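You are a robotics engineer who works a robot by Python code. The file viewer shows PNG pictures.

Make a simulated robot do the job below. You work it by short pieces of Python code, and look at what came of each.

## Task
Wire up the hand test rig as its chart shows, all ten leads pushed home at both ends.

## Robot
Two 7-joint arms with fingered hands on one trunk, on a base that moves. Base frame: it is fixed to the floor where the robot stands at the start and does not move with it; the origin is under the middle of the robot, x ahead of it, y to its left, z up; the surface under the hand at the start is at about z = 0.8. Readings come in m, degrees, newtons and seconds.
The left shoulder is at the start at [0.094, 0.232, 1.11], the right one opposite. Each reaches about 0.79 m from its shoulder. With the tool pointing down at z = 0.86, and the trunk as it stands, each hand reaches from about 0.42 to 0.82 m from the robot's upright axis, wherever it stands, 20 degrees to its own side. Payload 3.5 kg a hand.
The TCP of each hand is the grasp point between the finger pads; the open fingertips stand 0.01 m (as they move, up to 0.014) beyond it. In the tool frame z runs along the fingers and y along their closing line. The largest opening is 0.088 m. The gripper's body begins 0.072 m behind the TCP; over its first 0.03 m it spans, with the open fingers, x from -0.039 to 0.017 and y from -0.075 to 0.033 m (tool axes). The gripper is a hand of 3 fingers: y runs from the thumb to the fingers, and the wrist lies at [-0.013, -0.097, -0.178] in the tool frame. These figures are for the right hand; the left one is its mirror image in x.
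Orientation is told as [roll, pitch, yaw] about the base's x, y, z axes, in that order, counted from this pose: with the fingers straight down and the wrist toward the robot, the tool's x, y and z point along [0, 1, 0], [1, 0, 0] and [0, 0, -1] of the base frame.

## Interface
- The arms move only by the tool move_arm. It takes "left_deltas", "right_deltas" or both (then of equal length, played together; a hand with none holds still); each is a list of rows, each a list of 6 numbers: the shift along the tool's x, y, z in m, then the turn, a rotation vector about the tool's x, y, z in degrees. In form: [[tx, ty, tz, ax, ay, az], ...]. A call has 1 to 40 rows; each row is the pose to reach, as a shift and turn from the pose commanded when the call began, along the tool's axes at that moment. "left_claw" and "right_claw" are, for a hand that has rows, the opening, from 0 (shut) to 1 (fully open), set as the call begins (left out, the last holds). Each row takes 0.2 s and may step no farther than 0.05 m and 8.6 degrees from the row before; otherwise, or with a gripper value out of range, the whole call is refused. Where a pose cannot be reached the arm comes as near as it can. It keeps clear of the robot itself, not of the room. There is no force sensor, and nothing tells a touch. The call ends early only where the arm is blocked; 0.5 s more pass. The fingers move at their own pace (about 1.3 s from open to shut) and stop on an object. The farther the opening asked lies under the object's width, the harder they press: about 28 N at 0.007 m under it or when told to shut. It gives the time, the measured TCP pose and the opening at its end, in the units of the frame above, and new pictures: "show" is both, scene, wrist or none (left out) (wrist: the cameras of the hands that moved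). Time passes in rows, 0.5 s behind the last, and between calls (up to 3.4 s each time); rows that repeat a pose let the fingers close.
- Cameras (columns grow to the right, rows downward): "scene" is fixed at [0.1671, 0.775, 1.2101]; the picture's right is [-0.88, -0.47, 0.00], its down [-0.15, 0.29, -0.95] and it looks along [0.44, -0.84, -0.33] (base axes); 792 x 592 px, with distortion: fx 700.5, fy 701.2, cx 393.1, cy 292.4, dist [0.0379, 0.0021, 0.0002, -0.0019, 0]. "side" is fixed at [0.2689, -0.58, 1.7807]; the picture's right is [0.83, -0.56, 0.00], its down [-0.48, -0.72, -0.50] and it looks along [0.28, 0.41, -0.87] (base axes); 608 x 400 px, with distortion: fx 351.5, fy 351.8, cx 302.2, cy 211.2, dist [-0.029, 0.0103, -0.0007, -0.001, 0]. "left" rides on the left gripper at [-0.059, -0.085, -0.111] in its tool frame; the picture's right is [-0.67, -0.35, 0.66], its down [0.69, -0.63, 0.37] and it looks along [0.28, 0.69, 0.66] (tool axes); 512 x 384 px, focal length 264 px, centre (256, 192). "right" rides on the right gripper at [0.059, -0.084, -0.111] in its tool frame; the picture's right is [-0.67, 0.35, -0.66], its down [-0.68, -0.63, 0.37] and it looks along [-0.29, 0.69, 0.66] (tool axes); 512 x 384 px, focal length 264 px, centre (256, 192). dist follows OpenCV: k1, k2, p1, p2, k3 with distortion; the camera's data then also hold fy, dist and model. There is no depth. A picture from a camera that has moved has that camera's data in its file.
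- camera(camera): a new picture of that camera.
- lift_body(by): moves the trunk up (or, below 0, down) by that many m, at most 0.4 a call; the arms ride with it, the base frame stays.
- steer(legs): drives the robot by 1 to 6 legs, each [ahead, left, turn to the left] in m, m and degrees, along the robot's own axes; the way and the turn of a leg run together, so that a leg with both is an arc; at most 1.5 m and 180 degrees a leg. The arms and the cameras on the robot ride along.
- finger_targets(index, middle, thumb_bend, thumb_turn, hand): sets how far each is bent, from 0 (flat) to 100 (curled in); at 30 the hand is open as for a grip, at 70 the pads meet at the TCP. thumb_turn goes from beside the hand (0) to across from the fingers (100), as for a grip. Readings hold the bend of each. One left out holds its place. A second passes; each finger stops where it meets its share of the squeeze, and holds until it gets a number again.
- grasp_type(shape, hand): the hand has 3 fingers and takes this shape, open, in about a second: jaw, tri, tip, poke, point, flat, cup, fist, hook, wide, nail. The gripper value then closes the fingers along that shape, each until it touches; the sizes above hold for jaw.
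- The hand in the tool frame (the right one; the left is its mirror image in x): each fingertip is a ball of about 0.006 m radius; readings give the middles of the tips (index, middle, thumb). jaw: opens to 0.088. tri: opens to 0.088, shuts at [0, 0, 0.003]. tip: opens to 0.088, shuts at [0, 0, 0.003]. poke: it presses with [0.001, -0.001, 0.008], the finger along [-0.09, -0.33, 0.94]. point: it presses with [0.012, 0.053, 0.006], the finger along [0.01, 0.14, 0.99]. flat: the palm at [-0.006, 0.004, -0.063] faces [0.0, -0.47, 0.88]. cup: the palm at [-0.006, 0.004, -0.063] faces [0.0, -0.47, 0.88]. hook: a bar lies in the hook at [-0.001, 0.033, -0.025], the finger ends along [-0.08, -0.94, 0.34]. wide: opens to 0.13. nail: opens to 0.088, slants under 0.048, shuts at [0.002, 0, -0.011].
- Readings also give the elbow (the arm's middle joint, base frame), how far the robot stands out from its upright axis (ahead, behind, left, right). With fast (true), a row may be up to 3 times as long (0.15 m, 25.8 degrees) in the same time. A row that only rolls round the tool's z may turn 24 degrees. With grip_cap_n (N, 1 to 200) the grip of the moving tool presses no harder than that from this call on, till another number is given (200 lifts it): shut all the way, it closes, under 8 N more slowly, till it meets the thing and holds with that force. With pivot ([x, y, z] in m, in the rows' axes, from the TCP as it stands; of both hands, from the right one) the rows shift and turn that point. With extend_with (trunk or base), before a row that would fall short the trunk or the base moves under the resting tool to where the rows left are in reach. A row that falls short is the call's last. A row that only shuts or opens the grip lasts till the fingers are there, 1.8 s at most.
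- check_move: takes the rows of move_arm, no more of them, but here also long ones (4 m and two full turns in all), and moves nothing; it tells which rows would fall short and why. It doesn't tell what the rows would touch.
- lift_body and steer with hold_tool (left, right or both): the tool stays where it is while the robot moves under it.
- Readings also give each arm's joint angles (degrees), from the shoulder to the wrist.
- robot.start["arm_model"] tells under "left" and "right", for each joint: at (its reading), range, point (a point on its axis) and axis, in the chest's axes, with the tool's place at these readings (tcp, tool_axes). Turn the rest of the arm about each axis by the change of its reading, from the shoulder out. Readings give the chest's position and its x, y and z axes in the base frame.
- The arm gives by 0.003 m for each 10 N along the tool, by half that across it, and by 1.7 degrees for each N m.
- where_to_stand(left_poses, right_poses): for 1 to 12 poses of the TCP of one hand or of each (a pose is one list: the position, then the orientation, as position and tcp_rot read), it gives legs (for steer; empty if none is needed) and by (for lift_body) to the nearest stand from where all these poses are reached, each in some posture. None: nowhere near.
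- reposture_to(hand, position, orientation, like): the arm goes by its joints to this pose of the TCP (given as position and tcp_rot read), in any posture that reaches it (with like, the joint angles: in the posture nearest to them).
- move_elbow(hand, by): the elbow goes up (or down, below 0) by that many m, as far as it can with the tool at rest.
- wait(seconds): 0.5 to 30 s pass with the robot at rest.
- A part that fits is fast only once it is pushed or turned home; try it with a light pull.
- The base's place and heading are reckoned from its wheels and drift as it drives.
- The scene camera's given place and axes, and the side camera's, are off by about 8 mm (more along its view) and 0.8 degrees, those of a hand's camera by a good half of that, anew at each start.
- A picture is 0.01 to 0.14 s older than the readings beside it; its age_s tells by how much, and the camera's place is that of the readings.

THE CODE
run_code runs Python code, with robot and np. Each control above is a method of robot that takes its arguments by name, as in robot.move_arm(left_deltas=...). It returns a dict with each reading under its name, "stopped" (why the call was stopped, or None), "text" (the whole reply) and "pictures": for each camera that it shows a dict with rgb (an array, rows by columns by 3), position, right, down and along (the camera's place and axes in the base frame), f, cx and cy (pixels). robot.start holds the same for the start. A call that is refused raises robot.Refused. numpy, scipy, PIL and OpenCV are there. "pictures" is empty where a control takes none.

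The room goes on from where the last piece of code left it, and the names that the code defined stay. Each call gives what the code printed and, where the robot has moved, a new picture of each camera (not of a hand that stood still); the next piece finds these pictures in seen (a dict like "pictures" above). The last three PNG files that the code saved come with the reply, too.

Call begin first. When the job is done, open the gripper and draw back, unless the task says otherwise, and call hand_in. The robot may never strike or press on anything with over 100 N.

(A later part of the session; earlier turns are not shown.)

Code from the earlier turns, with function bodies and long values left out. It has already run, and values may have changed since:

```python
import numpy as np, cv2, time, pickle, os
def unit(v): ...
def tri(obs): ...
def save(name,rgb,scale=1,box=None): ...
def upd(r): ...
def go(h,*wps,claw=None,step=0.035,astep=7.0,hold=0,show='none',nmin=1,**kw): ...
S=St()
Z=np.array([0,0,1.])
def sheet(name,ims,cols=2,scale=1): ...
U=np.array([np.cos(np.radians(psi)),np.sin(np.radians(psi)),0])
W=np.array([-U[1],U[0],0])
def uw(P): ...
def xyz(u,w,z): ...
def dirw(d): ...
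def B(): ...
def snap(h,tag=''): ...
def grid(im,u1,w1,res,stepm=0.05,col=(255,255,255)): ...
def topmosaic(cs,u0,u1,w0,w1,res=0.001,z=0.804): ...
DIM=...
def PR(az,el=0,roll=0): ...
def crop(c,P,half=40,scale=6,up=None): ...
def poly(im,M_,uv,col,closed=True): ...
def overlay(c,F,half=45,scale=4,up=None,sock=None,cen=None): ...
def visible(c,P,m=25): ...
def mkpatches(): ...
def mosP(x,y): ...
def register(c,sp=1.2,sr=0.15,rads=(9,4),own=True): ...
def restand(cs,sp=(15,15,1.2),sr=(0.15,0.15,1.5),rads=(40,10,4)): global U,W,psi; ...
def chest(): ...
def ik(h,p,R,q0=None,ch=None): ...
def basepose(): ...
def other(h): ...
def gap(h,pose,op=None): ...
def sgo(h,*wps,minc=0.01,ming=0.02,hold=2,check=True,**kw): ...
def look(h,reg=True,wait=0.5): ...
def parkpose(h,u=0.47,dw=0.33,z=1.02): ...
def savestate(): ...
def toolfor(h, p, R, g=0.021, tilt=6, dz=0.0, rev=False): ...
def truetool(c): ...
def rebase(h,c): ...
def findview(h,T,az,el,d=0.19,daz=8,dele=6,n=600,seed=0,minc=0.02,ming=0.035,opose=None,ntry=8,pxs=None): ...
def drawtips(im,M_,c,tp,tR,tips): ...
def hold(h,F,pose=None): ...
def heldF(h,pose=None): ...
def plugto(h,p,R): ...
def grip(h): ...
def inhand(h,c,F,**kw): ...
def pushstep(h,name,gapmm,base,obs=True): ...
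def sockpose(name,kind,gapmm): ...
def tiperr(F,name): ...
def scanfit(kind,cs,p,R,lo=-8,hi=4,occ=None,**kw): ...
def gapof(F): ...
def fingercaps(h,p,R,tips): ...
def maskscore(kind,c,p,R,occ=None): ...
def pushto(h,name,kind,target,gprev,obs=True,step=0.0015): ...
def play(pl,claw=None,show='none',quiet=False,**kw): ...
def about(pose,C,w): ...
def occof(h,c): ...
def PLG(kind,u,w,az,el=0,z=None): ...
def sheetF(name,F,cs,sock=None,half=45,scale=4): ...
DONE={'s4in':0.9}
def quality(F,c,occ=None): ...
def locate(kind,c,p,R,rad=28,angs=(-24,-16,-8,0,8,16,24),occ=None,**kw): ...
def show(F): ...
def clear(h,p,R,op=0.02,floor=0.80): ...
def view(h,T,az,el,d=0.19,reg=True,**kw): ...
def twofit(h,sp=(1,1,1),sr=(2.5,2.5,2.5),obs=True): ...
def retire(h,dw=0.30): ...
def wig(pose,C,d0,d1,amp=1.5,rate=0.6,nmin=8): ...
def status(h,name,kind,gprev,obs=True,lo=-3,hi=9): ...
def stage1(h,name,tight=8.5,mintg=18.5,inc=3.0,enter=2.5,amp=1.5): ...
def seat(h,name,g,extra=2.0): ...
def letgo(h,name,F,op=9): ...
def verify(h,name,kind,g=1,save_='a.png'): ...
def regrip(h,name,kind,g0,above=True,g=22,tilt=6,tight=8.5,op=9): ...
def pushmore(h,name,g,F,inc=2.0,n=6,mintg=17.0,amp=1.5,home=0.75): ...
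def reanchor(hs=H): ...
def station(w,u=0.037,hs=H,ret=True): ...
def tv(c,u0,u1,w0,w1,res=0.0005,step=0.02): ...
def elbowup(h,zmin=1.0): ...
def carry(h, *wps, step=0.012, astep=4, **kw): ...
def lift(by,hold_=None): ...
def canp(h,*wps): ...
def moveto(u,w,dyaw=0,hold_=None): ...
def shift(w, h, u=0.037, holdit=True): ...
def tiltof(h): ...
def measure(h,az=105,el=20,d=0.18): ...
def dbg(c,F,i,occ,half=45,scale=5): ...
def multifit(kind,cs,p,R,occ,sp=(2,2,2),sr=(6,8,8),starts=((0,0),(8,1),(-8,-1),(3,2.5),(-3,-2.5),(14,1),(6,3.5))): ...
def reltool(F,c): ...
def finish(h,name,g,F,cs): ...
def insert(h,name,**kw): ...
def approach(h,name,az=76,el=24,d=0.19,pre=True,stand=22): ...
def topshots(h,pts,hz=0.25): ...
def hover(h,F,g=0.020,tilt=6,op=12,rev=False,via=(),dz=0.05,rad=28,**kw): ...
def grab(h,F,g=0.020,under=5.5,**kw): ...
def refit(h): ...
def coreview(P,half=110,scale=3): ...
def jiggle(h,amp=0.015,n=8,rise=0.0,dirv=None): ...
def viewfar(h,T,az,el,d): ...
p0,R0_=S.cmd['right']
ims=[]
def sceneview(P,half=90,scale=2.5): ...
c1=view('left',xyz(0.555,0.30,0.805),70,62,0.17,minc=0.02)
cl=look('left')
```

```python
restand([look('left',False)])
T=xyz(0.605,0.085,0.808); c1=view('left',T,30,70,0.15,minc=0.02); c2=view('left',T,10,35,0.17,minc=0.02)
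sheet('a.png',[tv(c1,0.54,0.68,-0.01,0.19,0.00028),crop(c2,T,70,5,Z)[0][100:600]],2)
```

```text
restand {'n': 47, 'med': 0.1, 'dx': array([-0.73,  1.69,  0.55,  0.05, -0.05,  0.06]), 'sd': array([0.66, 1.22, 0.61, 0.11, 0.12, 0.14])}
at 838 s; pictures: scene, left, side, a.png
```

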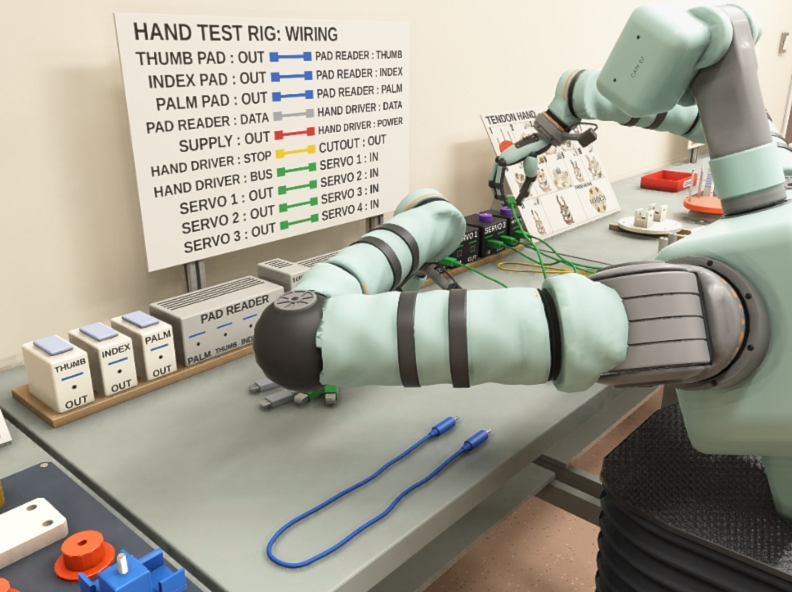

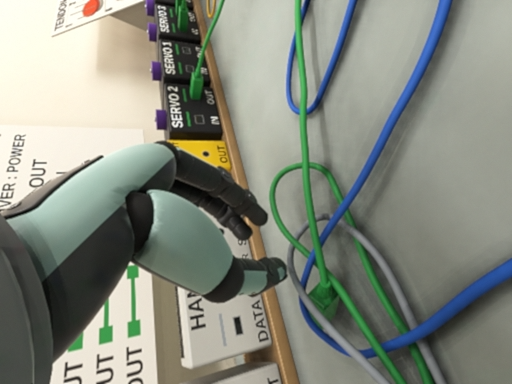

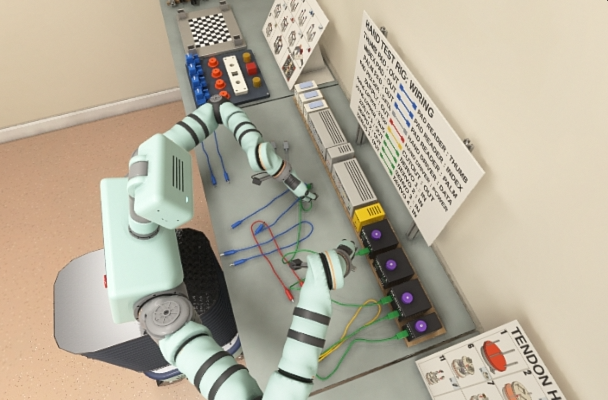

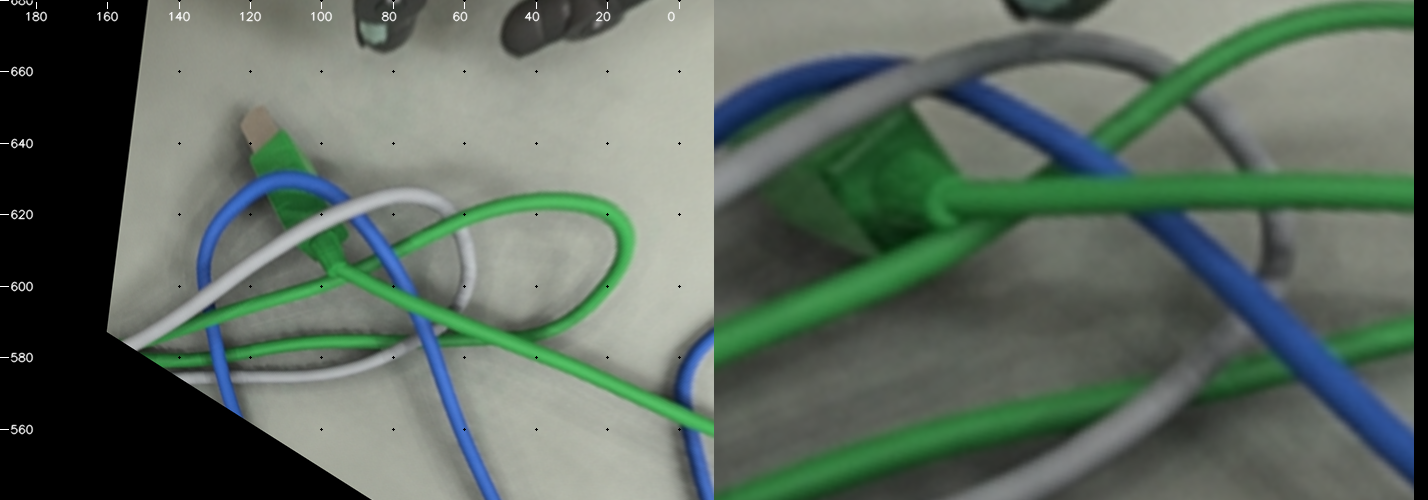

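```python
retire('left',0.27); lift(0.10,'both')
carry('right',(540,-200,1120,-45,35),(510,-185,1230,-40,50),step=0.012); i1=coreview(xyz(0.59,0.08,0.82),80,3)
carry('right',(500,-205,1275,-40,55),step=0.005); i2=coreview(xyz(0.59,0.08,0.82),80,3)
carry('right',(500,-225,1330,-35,60),step=0.005); i3=coreview(xyz(0.59,0.08,0.82),80,3)
sheet('a.png',[i1,i2,i3],3)
```

```text
trunk [-0.177, 0.277] [[0.542, 0.256, 0.998], [0.605, -0.224, 0.956]]
at 858 s; pictures: scene, right, left, side, a.png
```

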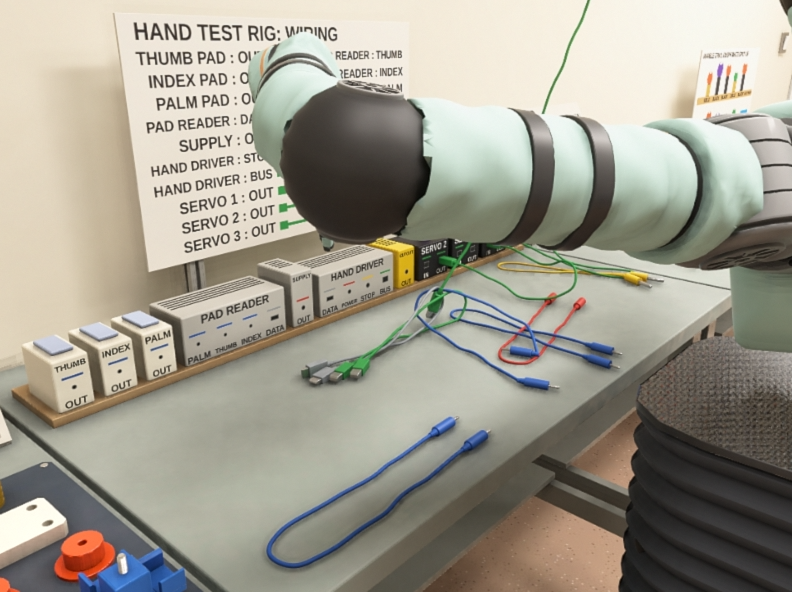

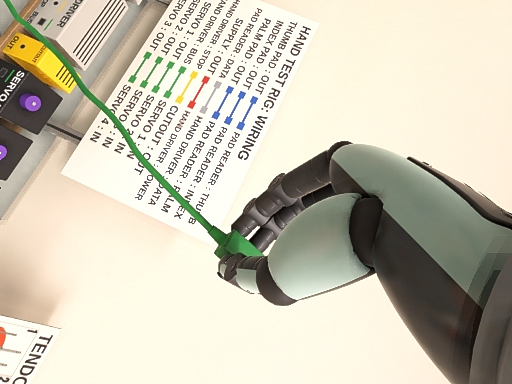

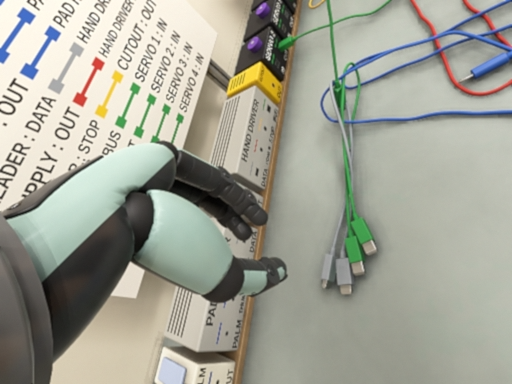

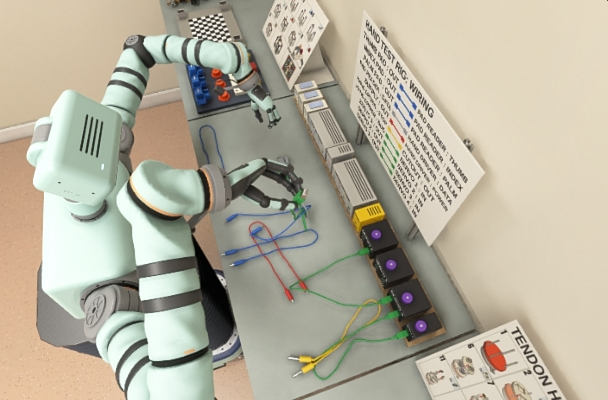

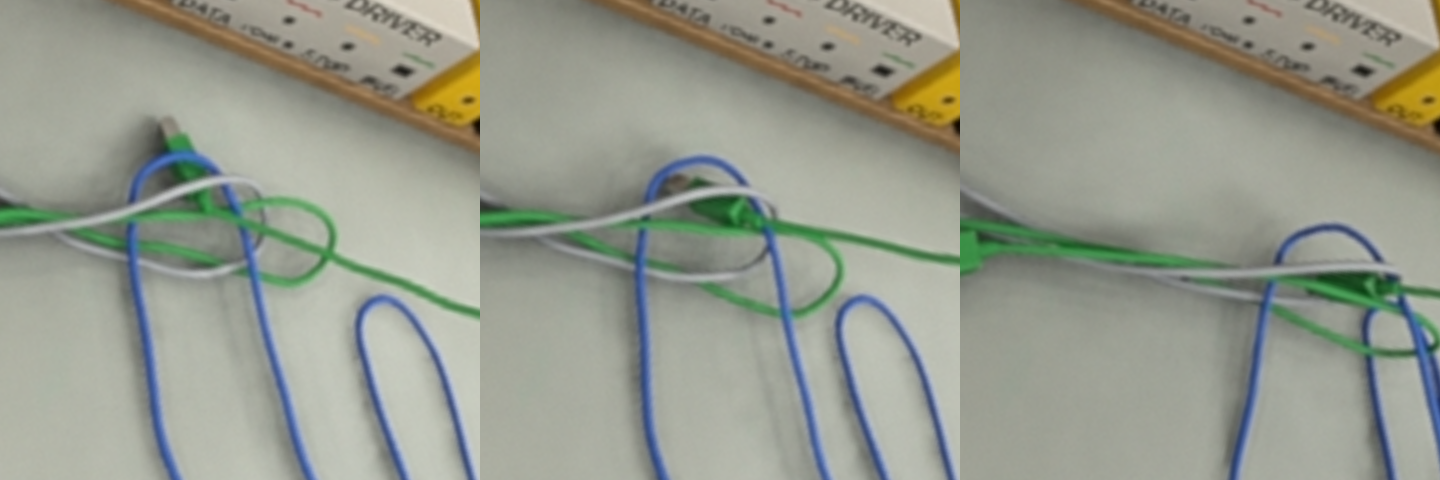

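```python
cs_=snap('scene'); cl=S.pics[-2]; P,e=tri([(cs_,(436,303)),(cl,(340,95))]); print(uw(P),e)
T=P; c1=viewfar('left',T,20,25,0.2); c2=viewfar('left',T,85,40,0.2)
sheet('a.png',[crop(c,T,65,5,Z)[0] for c in (c1,c2)],2)
```

```text
[0.5693 0.0353 0.8627] [2.8, 3.5]
[0.5473 0.1235 0.8733] 0.09148536097098126
[0.641  0.1112 0.8664] 0.10448235121318765
at 863 s; pictures: scene, left, side, a.png
```

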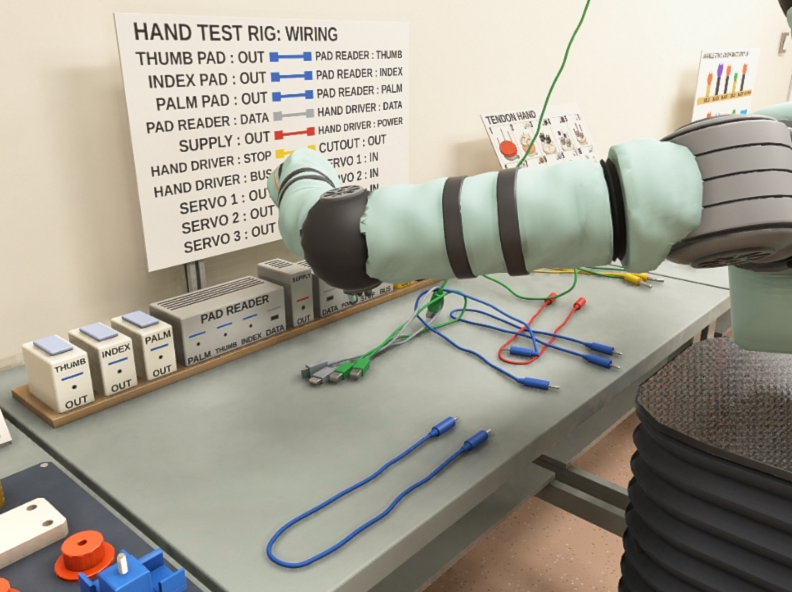

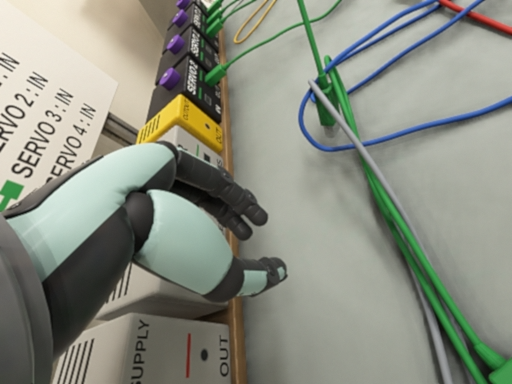

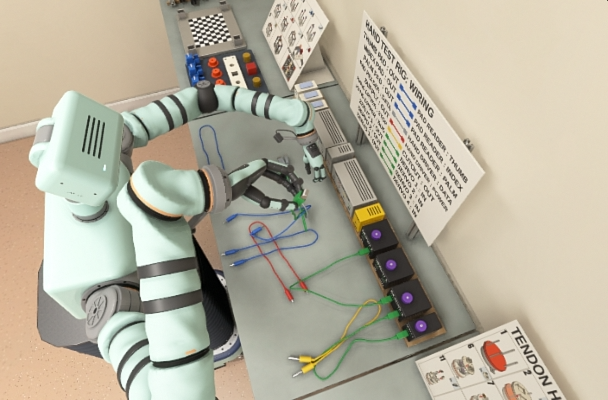

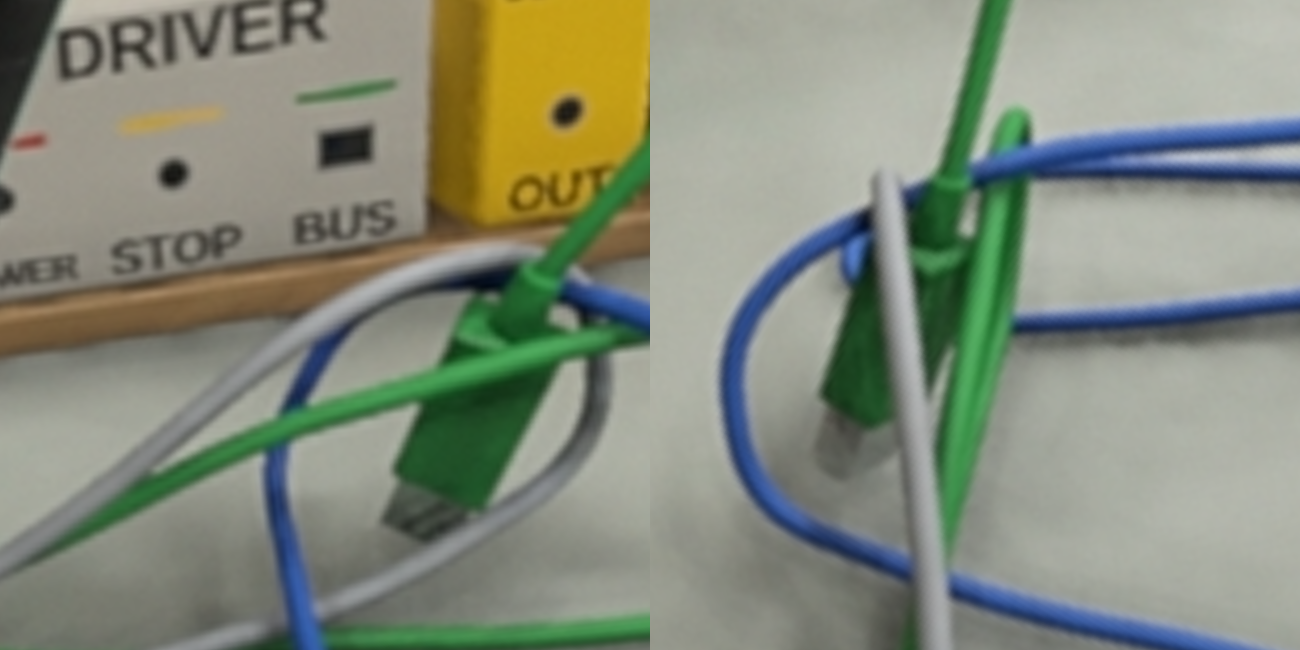

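```python
retire('left',0.36)
carry('right',(545,-60,1375,-20,62),(570,80,1385,-10,65),step=0.012); i1=coreview(xyz(0.57,0.07,0.85),80,3)
carry('right',(580,190,1365,-5,65),step=0.012); upd(robot.wait(seconds=1)); i2=coreview(xyz(0.57,0.09,0.85),80,3)
sheet('a.png',[i1,i2],2)
```

```text
at 878 s; pictures: scene, right, left, side, a.png
```

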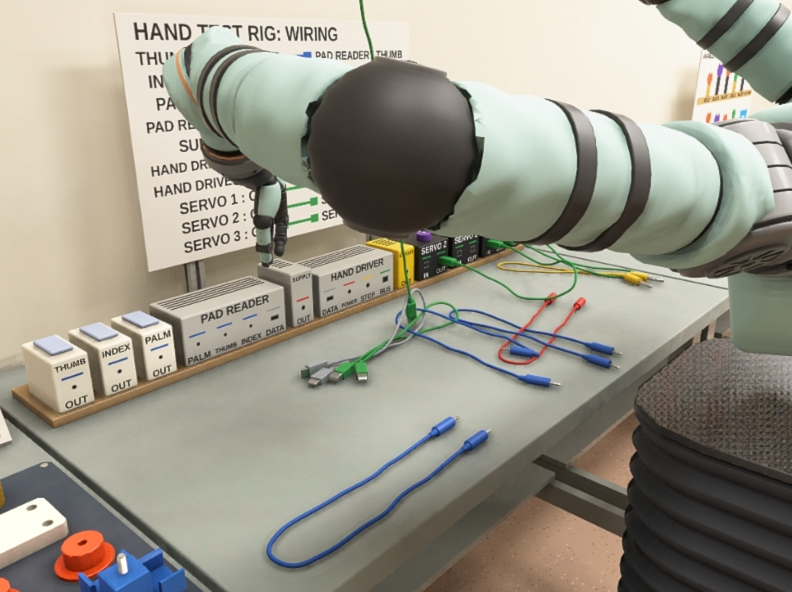

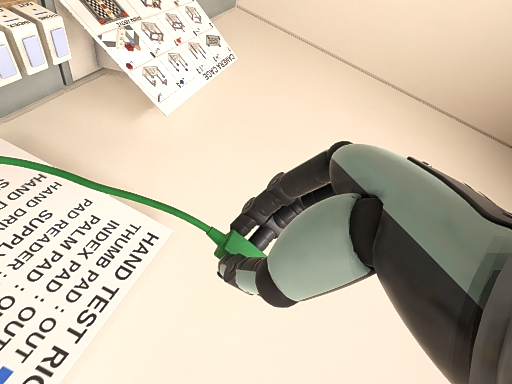

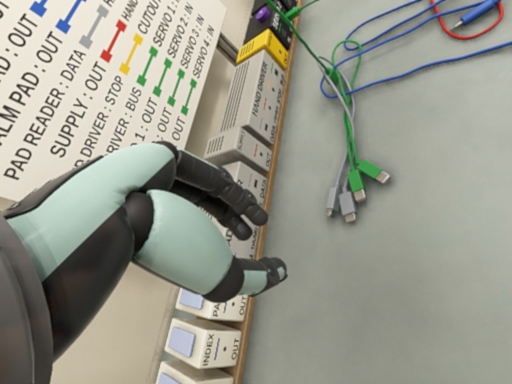

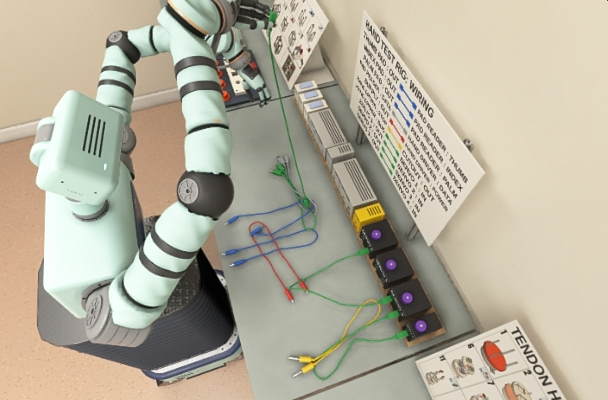

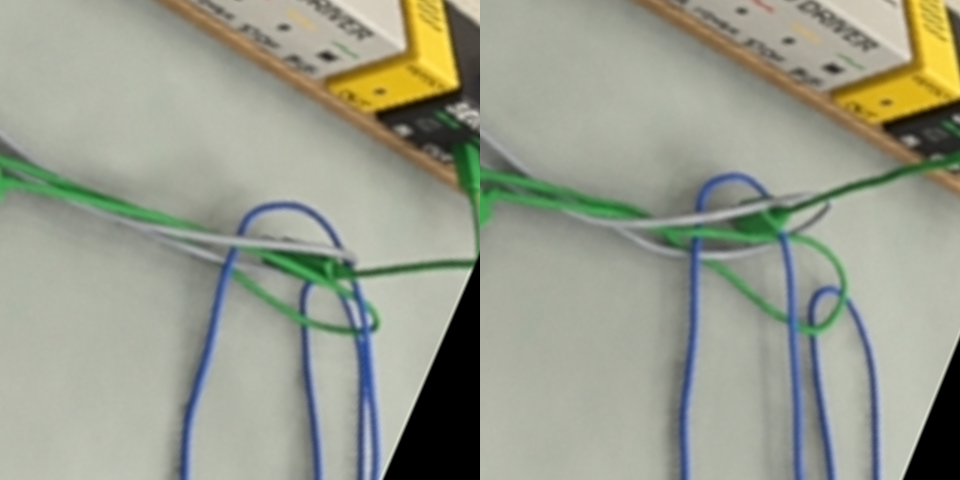

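```python
carry('right',(570,150,1435,-5,65),step=0.006); upd(robot.wait(seconds=1)); i1=coreview(xyz(0.57,0.09,0.87),80,3)
sheet('a.png',[i1,crop(snap('scene'),xyz(0.57,0.1,0.88),80,3)[0]],2)
```

```text
at 886 s; pictures: scene, right, side, a.png
```

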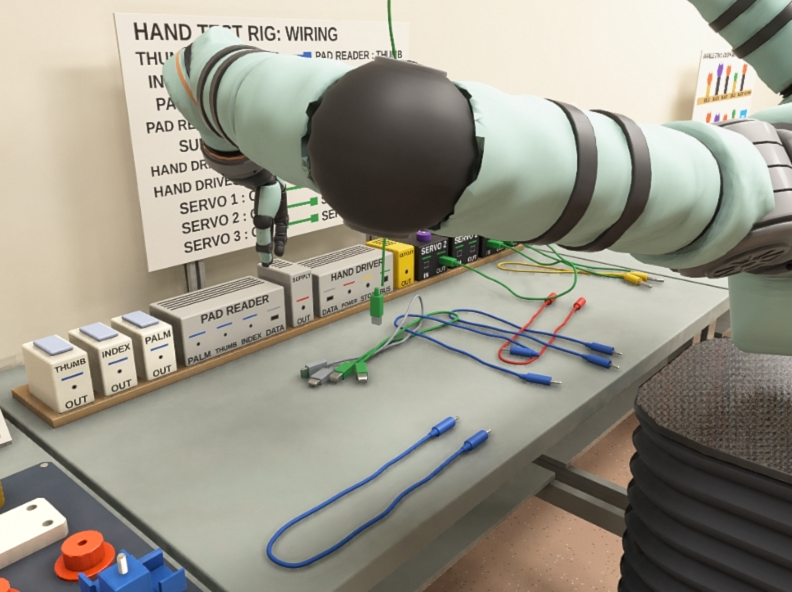

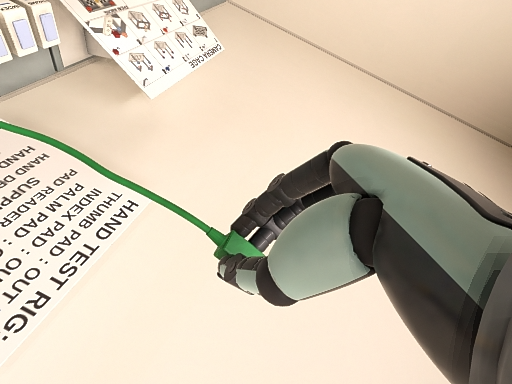

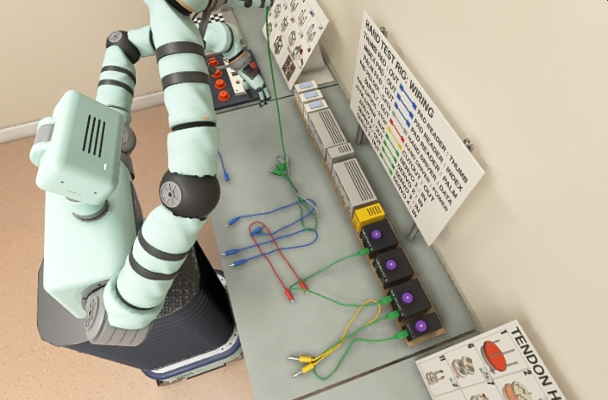

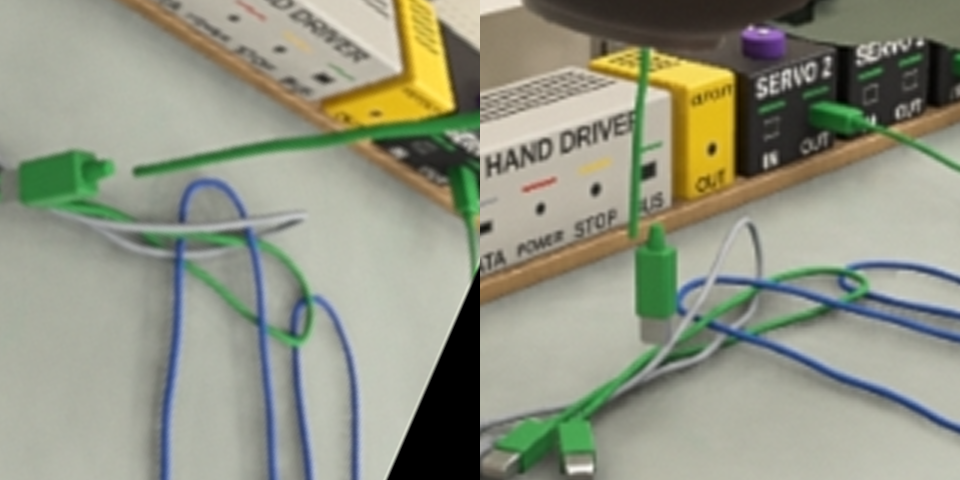

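```python
carry('right',(665,-115,1435,-5,65),step=0.008); upd(robot.wait(seconds=10))
carry('right',(668,-115,1385,-5,65),step=0.005); upd(robot.wait(seconds=2))
carry('right',(668,-115,1366,-5,65),(630,-115,1343,-5,60),step=0.006,astep=2)
carry('right',(570,-120,1270,-5,50),(535,-150,1140,-10,35),(535,-210,1010,-20,15),(580,-260,920,-15,0),step=0.015)
lift(-0.10,'both'); retire('left',0.25); shift(-0.23,'right'); refit('right')
cl=look('left'); save('a.png',tv(cl,0.36,0.71,-0.35,0.1,0.0007,0.05))
```

```text
trunk [-0.077, 0.377] [[0.538, 0.344, 1.0], [0.558, -0.256, 0.929]]
base [ 0.032 -0.227  0.34 ]
restand {'n': 198, 'med': 0.11, 'dx': array([ 1.67, -0.02, -0.12,  0.02,  0.1 , -0.11]), 'sd': array([0.28, 0.19, 0.32, 0.02, 0.08, 0.02])}
refit front [ 578.  -260.5  924. ] ang [-13.7   9.6   1.4] n 77 med 0.12 q  0.0111
   inhand [-0.0221  0.0018  0.0052] tilt -9.1
at 942 s; pictures: scene, right, left, side, a.png
```

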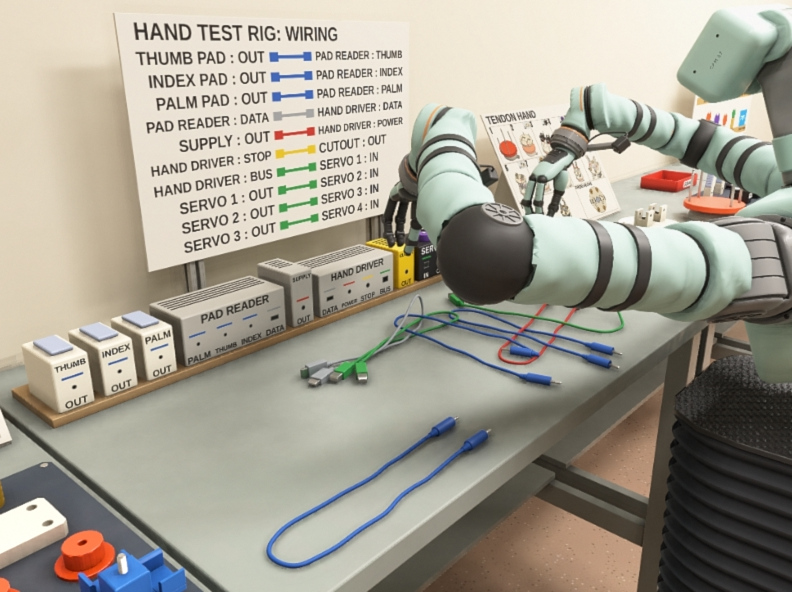

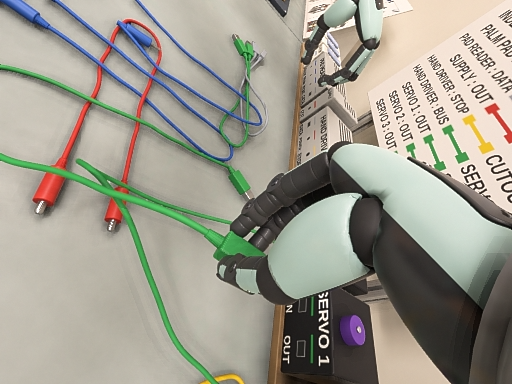

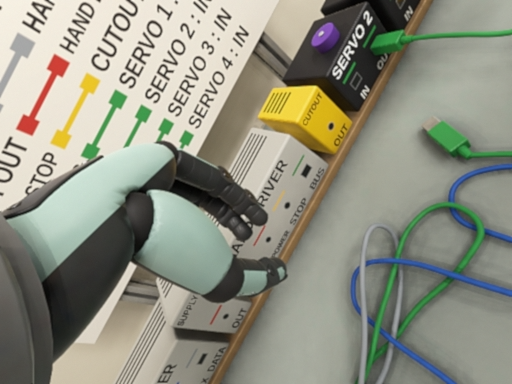

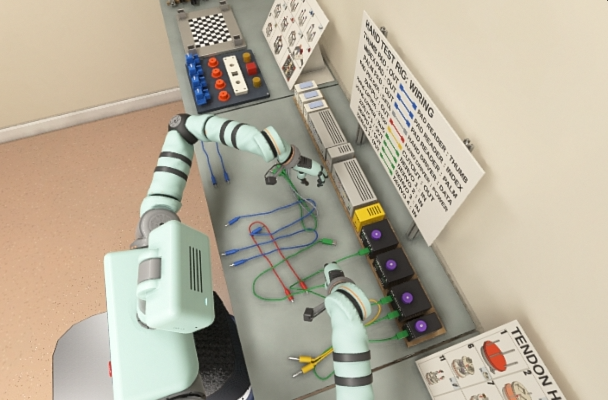

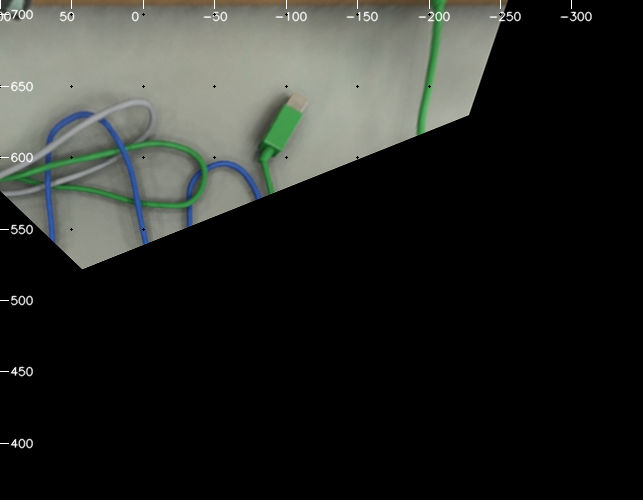

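```python
F,cs=approach('right','s1out')
```

```text
first reg 15 75 n 115 inl 79 tip [-22.57  -2.69   4.14] ang [-4.7  7.7  2.6]
 reg [0, 62] n 97 inl 63 tip [-9.78  0.83  0.68] ang [0.  0.3 0.3]
 reg [0, 61] n 85 inl 63 tip [-5.29 -0.93 -1.42] ang [-0.1 -0.2  0.2]
 reg [0, 57] n 124 inl 76 tip [-3.93 -1.92  2.5 ] ang [ 0.1 -2.2  0.5]
 reg [0, 56] n 121 inl 77 tip [-3.15 -0.17  0.62] ang [ 0.7 -0.8  1.5]
 reg [0, 55] n 123 inl 83 tip [-4.29  0.95  0.78] ang [-0.3  1.5  0.3]
 inhand [-0.02   -0.0021 -0.    ] tilt -15.5 elbows 0.9371 0.9713
at 958 s; pictures: scene, right, left, side, b.png
```

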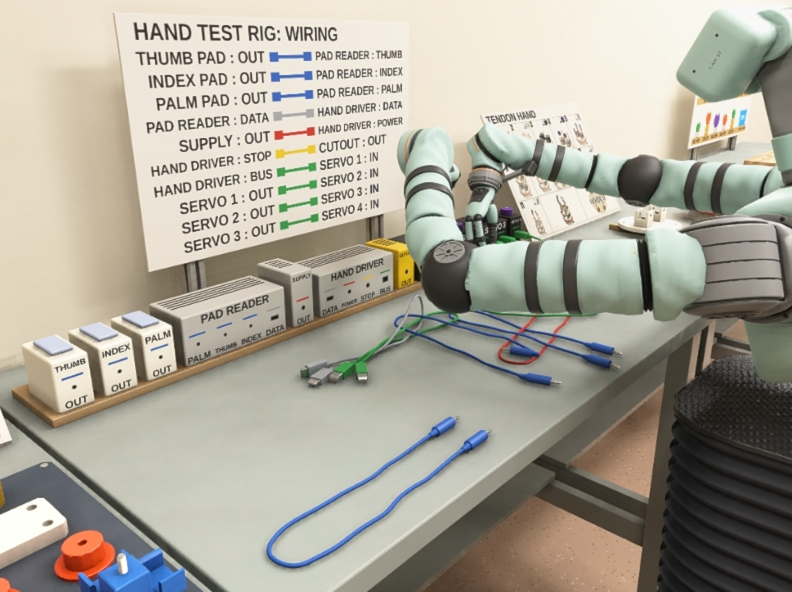

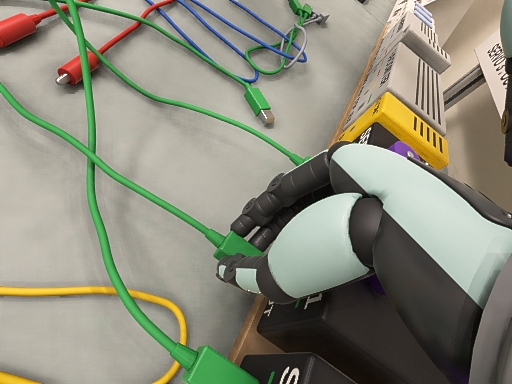

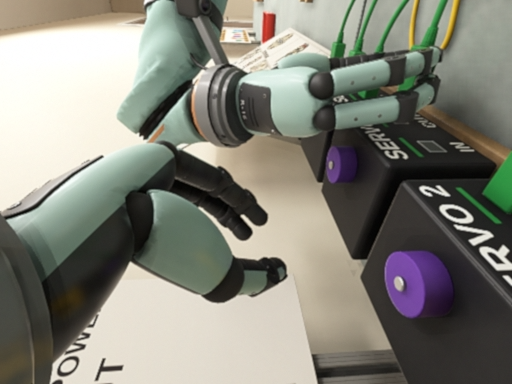

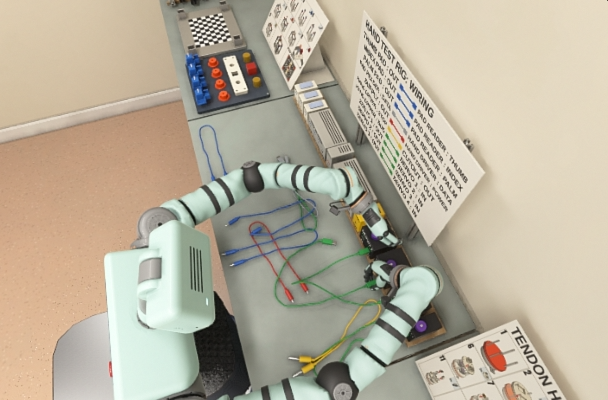

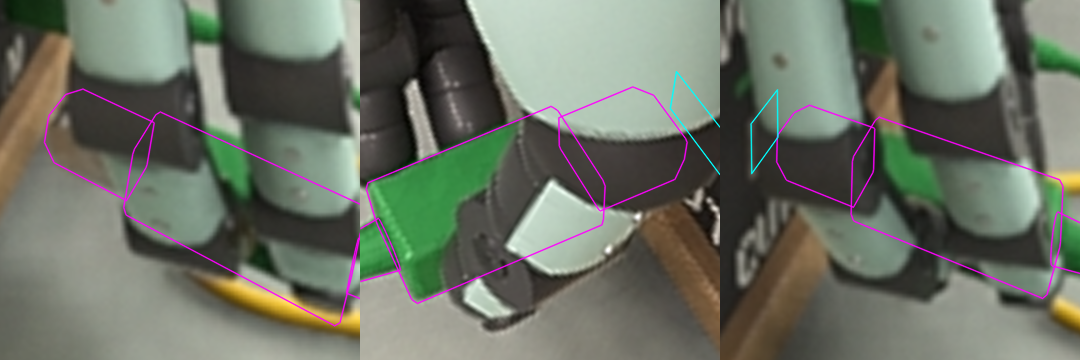

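```python
lib30 = r'''
def place(h,u,w,az,via=(),op=10,zoff=0.0):
    kind=S.held[h]['kind']; z=800+DIM[kind][2]/2+0.5+zoff
    carry(h,*via,(u,w,z+25,az)); c=look(h); rebase(h,c); tp,tR=plugto(h,xyz(u/1000,w/1000,z/1000),PR(az))
    low=min((tp+tR@np.array(t))[2] for t in S.r[h+'_fingertips'])-0.0078; tp=tp+Z*max(0,0.8+zoff/1000-low)
    go(h,(tp,tR),step=0.004,hold=1); go(h,(None,None),claw=(DIM[kind][1]+op)/88,hold=3)
    go(h,(tp+Z*0.04,tR),step=0.008); return PLG(kind,u,w,az)
'''
open('lib30.py','w').write(lib30); exec(lib30)
carry('right',(665,-265,850,0),minc=0.0); retire('left',0.27)
F=place('right',655,-250,0)
c,F=hover('right',F); im0=overlay(c,F,45,4); save('a.png',im0); assert F['q']>0.8
c,F=grab('right',F)
F,cs=approach('right','s1out')
```

```text
elbow right 0.9326 -> 1.0101 None
hover front [ 655.7 -247.8  805.7] ang [10.4 -0.1  0.1] n 109 med 0.06 q 1.0 reg 43
held front [ 654.6 -247.5  815.4] ang [11.3 -3.7 -1.2] n 80 med 0.07 q  [-0.0183  0.002   0.0065] (0.0117, [[4.6, 11.6, 3.1], [-9.0, 11.7, 2.7], [0.0, -10.7, 2.2]], [65.0, 65.0, 66.0, 100.0])
 first reg 33 78 n 111 inl 87 tip [-21.85  -0.82   0.63] ang [-0.1  0.6 -0.5]
 reg [28, 72] n 131 inl 94 tip [-12.82  -0.52   0.49] ang [ 0.1 -0.3  0.1]
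 reg [21, 69] n 131 inl 97 tip [-4.77  0.34 -0.26] ang [ 0.1 -0.3  0.3]
 reg [20, 65] n 129 inl 99 tip [-2.63 -0.46  0.14] ang [ 0.1 -0.1  0. ]
 inhand [-0.018   0.001   0.0055] tilt 9.3 elbows 0.9363 0.9912
at 989 s; pictures: scene, right, side, a.png, b.png
```

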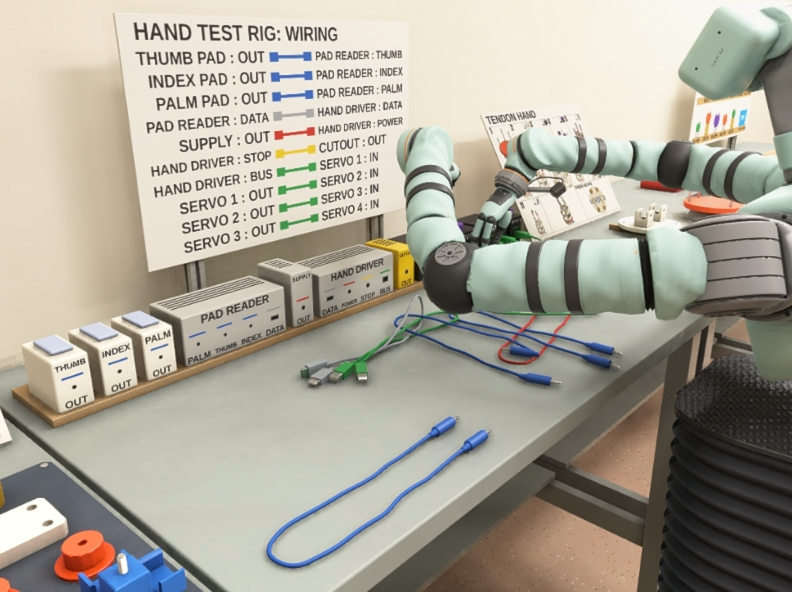

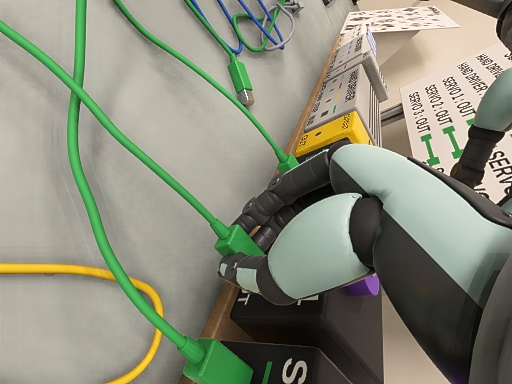

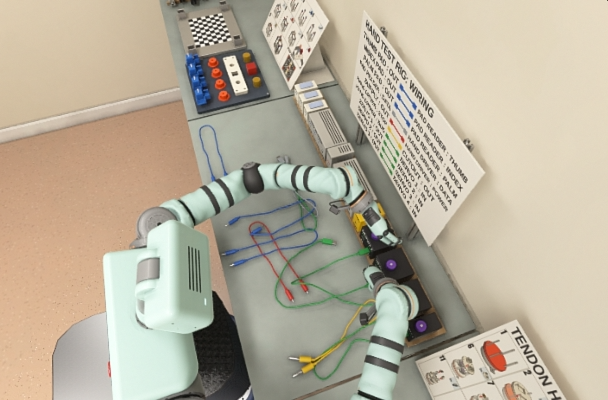

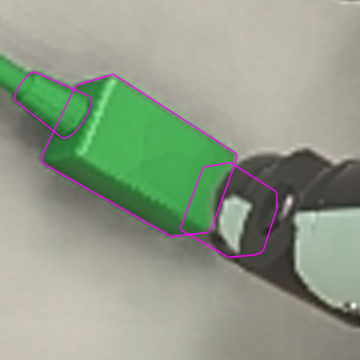

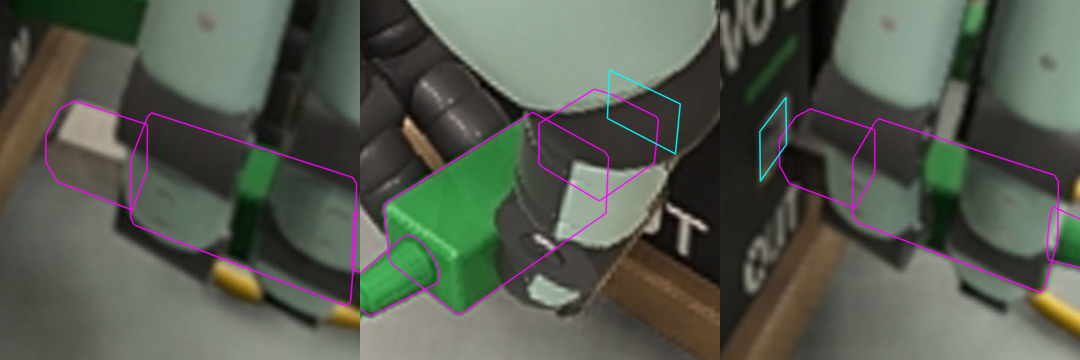

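```python
r=insert('right','s1out'); assert r and DONE['s1out']<1.0
retire('left',0.33)
c,F=hover('right',PLG('green',632,-103,-30),via=[(S.cmd['right'][0]+Z*0.02,None)]); save('c.png',overlay(c,F,45,3)); assert F['q']>0.85 and F['med']<0.2
c,F=grab('right',F); carry('right',(635,-108,850,-20)); F,cs=approach('right','s2in')
```

```text
tcp gap 30.2 lag [-0.4  0.4  0.3] | plug gap 11.7 off [0.  0.3] ang [-0.7 -0.3  0. ] n 113 w 0.0119
 tcp gap 27.6 lag [-0.7  0.6 -0.3] | plug gap 9.5 off [0.1 0. ] ang [-1.9  1.1 -0.7] n 106 w 0.0103
 tcp gap 25.1 lag [-1.2  0.4  0.5] | plug gap 7.1 off [ 0.4 -0.1] ang [-1.2 -0.4 -0.5] n 108 w 0.0103
 tcp gap 23.4 lag [-2.5  0.9 -0.4] | plug gap 5.9 off [0.  0.1] ang [-1.9  1.9 -0.1] n 114 w 0.0105
 tcp gap 21.1 lag [-3.3  1.1  0.5] | plug gap 4.7 off [0.1 0.4] ang [-2.1  0.3  0.5] n 115 w 0.0104
 tcp gap 17.4 lag [-2.5  0.2  0.8] | plug gap 0.7 off [-0.3  0.6] ang [-0.4  0.1 -0. ] n 123 w 0.0104
 tcp gap 17.1 lag [-4.3  0.2  1.2] | plug gap 0.7 off [-0.1  0.5] ang [ 0.1 -0.3  0.6] n 121 w 0.0102
VERIFY s1out front [ 714.3 -269.8  840.4] ang [-0.4 -0.1  0.8] n 183 med 0.10 q  gap 0.6 [67, 21]
hover front [ 631.1 -102.5  805.7] ang [-30.3   0.    0.1] n 123 med 0.07 q 1.02 reg 160
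held front [ 630.1 -101.6  814.2] ang [-29.1  -1.4  -1.1] n 81 med 0.09 q  [-0.019   0.0008  0.0069] (0.0118, [[6.0, 11.1, 2.8], [-9.1, 11.8, 3.0], [0.0, -12.2, 1.9]], [66.0, 66.0, 65.0, 100.0])
 first reg 53 66 n 118 inl 87 tip [-22.38  -4.41   1.24] ang [-4.6  0.4 -0.8]
 reg [31, 64] n 124 inl 88 tip [-10.71   1.7    1.13] ang [ 2.1  1.2 -0.2]
 reg [31, 61] n 133 inl 98 tip [-3.89 -0.04  0.25] ang [-0.3  1.2 -0.1]
 reg [23, 60] n 134 inl 99 tip [-3.99  0.87 -0.93] ang [ 1.8 -2.  -0.1]
 reg [37, 57] n 132 inl 97 tip [-2.73  0.05  0.04] ang [-0.2 -0.9  0.1]
 inhand [-0.0189 -0.0001  0.0061] tilt 7.1 elbows 0.9345 0.9965
at 1039 s; pictures: scene, right, left, side, a.png, c.png, b.png
```

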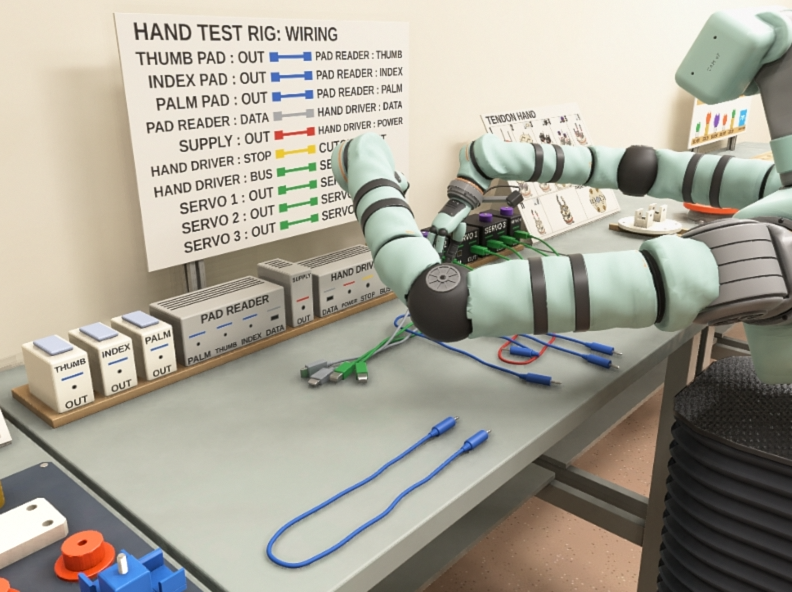

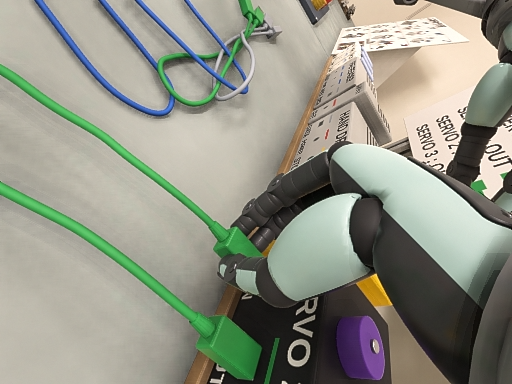

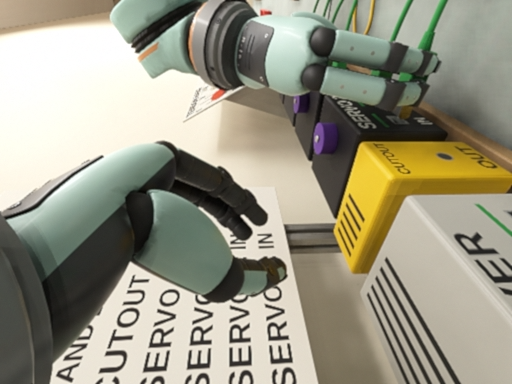

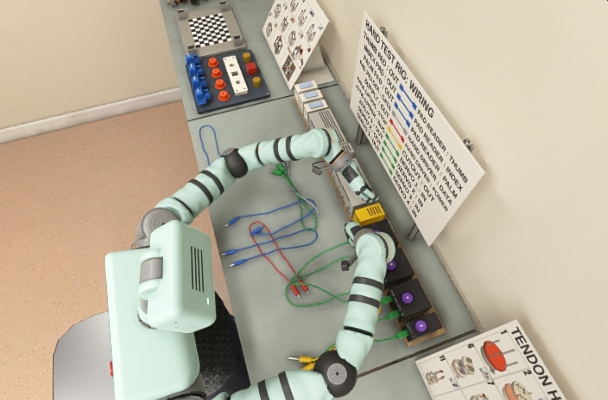

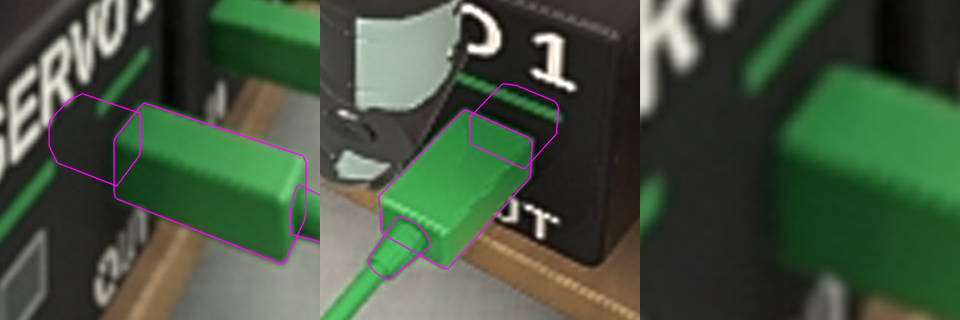

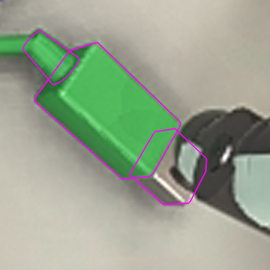

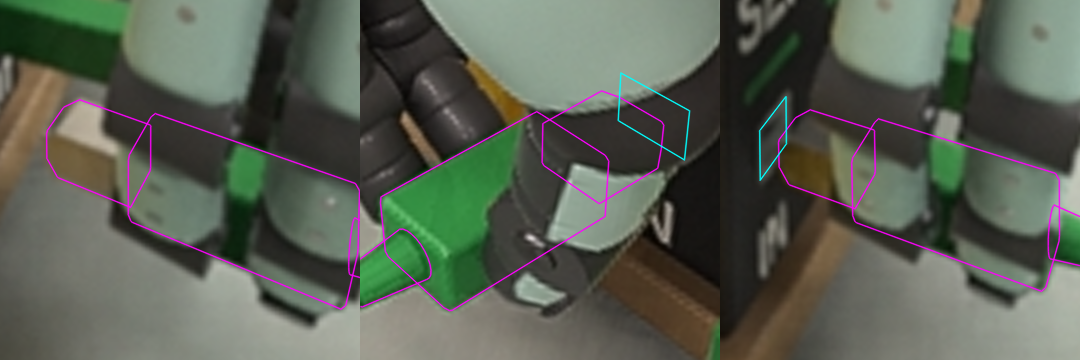

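```python
r=insert('right','s2in'); assert r and DONE['s2in']<1.0
cs=station(0.02)
retire('left',0.42); go('right',(None,None),claw=0.12)
A_=topshots('right',[(0.45,-0.2),(0.42,-0.03),(0.57,0.0),(0.57,0.15)],0.21)
im=topmosaic(A_,0.30,0.70,-0.28,0.30,0.00042); save('b.png',grid(im,0.70,0.30,0.00042))
```

```text
tcp gap 31.1 lag [-0.4  0.1  0. ] | plug gap 11.7 off [-0.3  0.2] ang [-1.   0.3  0.1] n 109 w 0.0121
 tcp gap 29.0 lag [-1.3 -0.2  0.3] | plug gap 9.8 off [-0.2  0.3] ang [-0.5 -0.2 -0.5] n 106 w 0.01
 tcp gap 25.8 lag [-1.1 -0.5  0.4] | plug gap 7.1 off [-0.2  0.2] ang [ 0.3 -0.6 -0.2] n 109 w 0.0109
 tcp gap 23.7 lag [-2.   0.6 -0.3] | plug gap 5.8 off [ 0.2 -0. ] ang [-2.   0.5 -0.1] n 113 w 0.0108
 tcp gap 21.2 lag [-2.5  0.4  0.7] | plug gap 3.2 off [0.2 0.2] ang [-2.6 -1.1  0.3] n 117 w 0.0103
 tcp gap 18.7 lag [-3.  -0.1  0.5] | plug gap 0.7 off [0.1 0.1] ang [-1.3 -0.7  0.3] n 117 w 0.0103
 tcp gap 17.6 lag [-3.9  0.3  0.5] | plug gap 0.6 off [ 0.3 -0. ] ang [-0.9 -1.1  0.8] n 126 w 0.0104
VERIFY s2in front [ 714.4 -131.4  840.3] ang [-0.5 -0.7  1. ] n 185 med 0.12 q  gap 0.5 [63, 23]
base [0.035 0.017 0.33 ]
restand {'n': 194, 'med': 0.1, 'dx': array([-0.54, -1.69,  0.36, -0.09, -0.03,  0.07]), 'sd': array([0.3 , 0.17, 0.33, 0.02, 0.09, 0.02])}
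restand {'n': 125, 'med': 0.08, 'dx': array([-1.19, -2.09, -0.58, -0.01,  0.14, -0.15]), 'sd': array([0.34, 0.2 , 0.39, 0.02, 0.1 , 0.03])}
at 1091 s; pictures: scene, right, left, side, a.png, b.png
```

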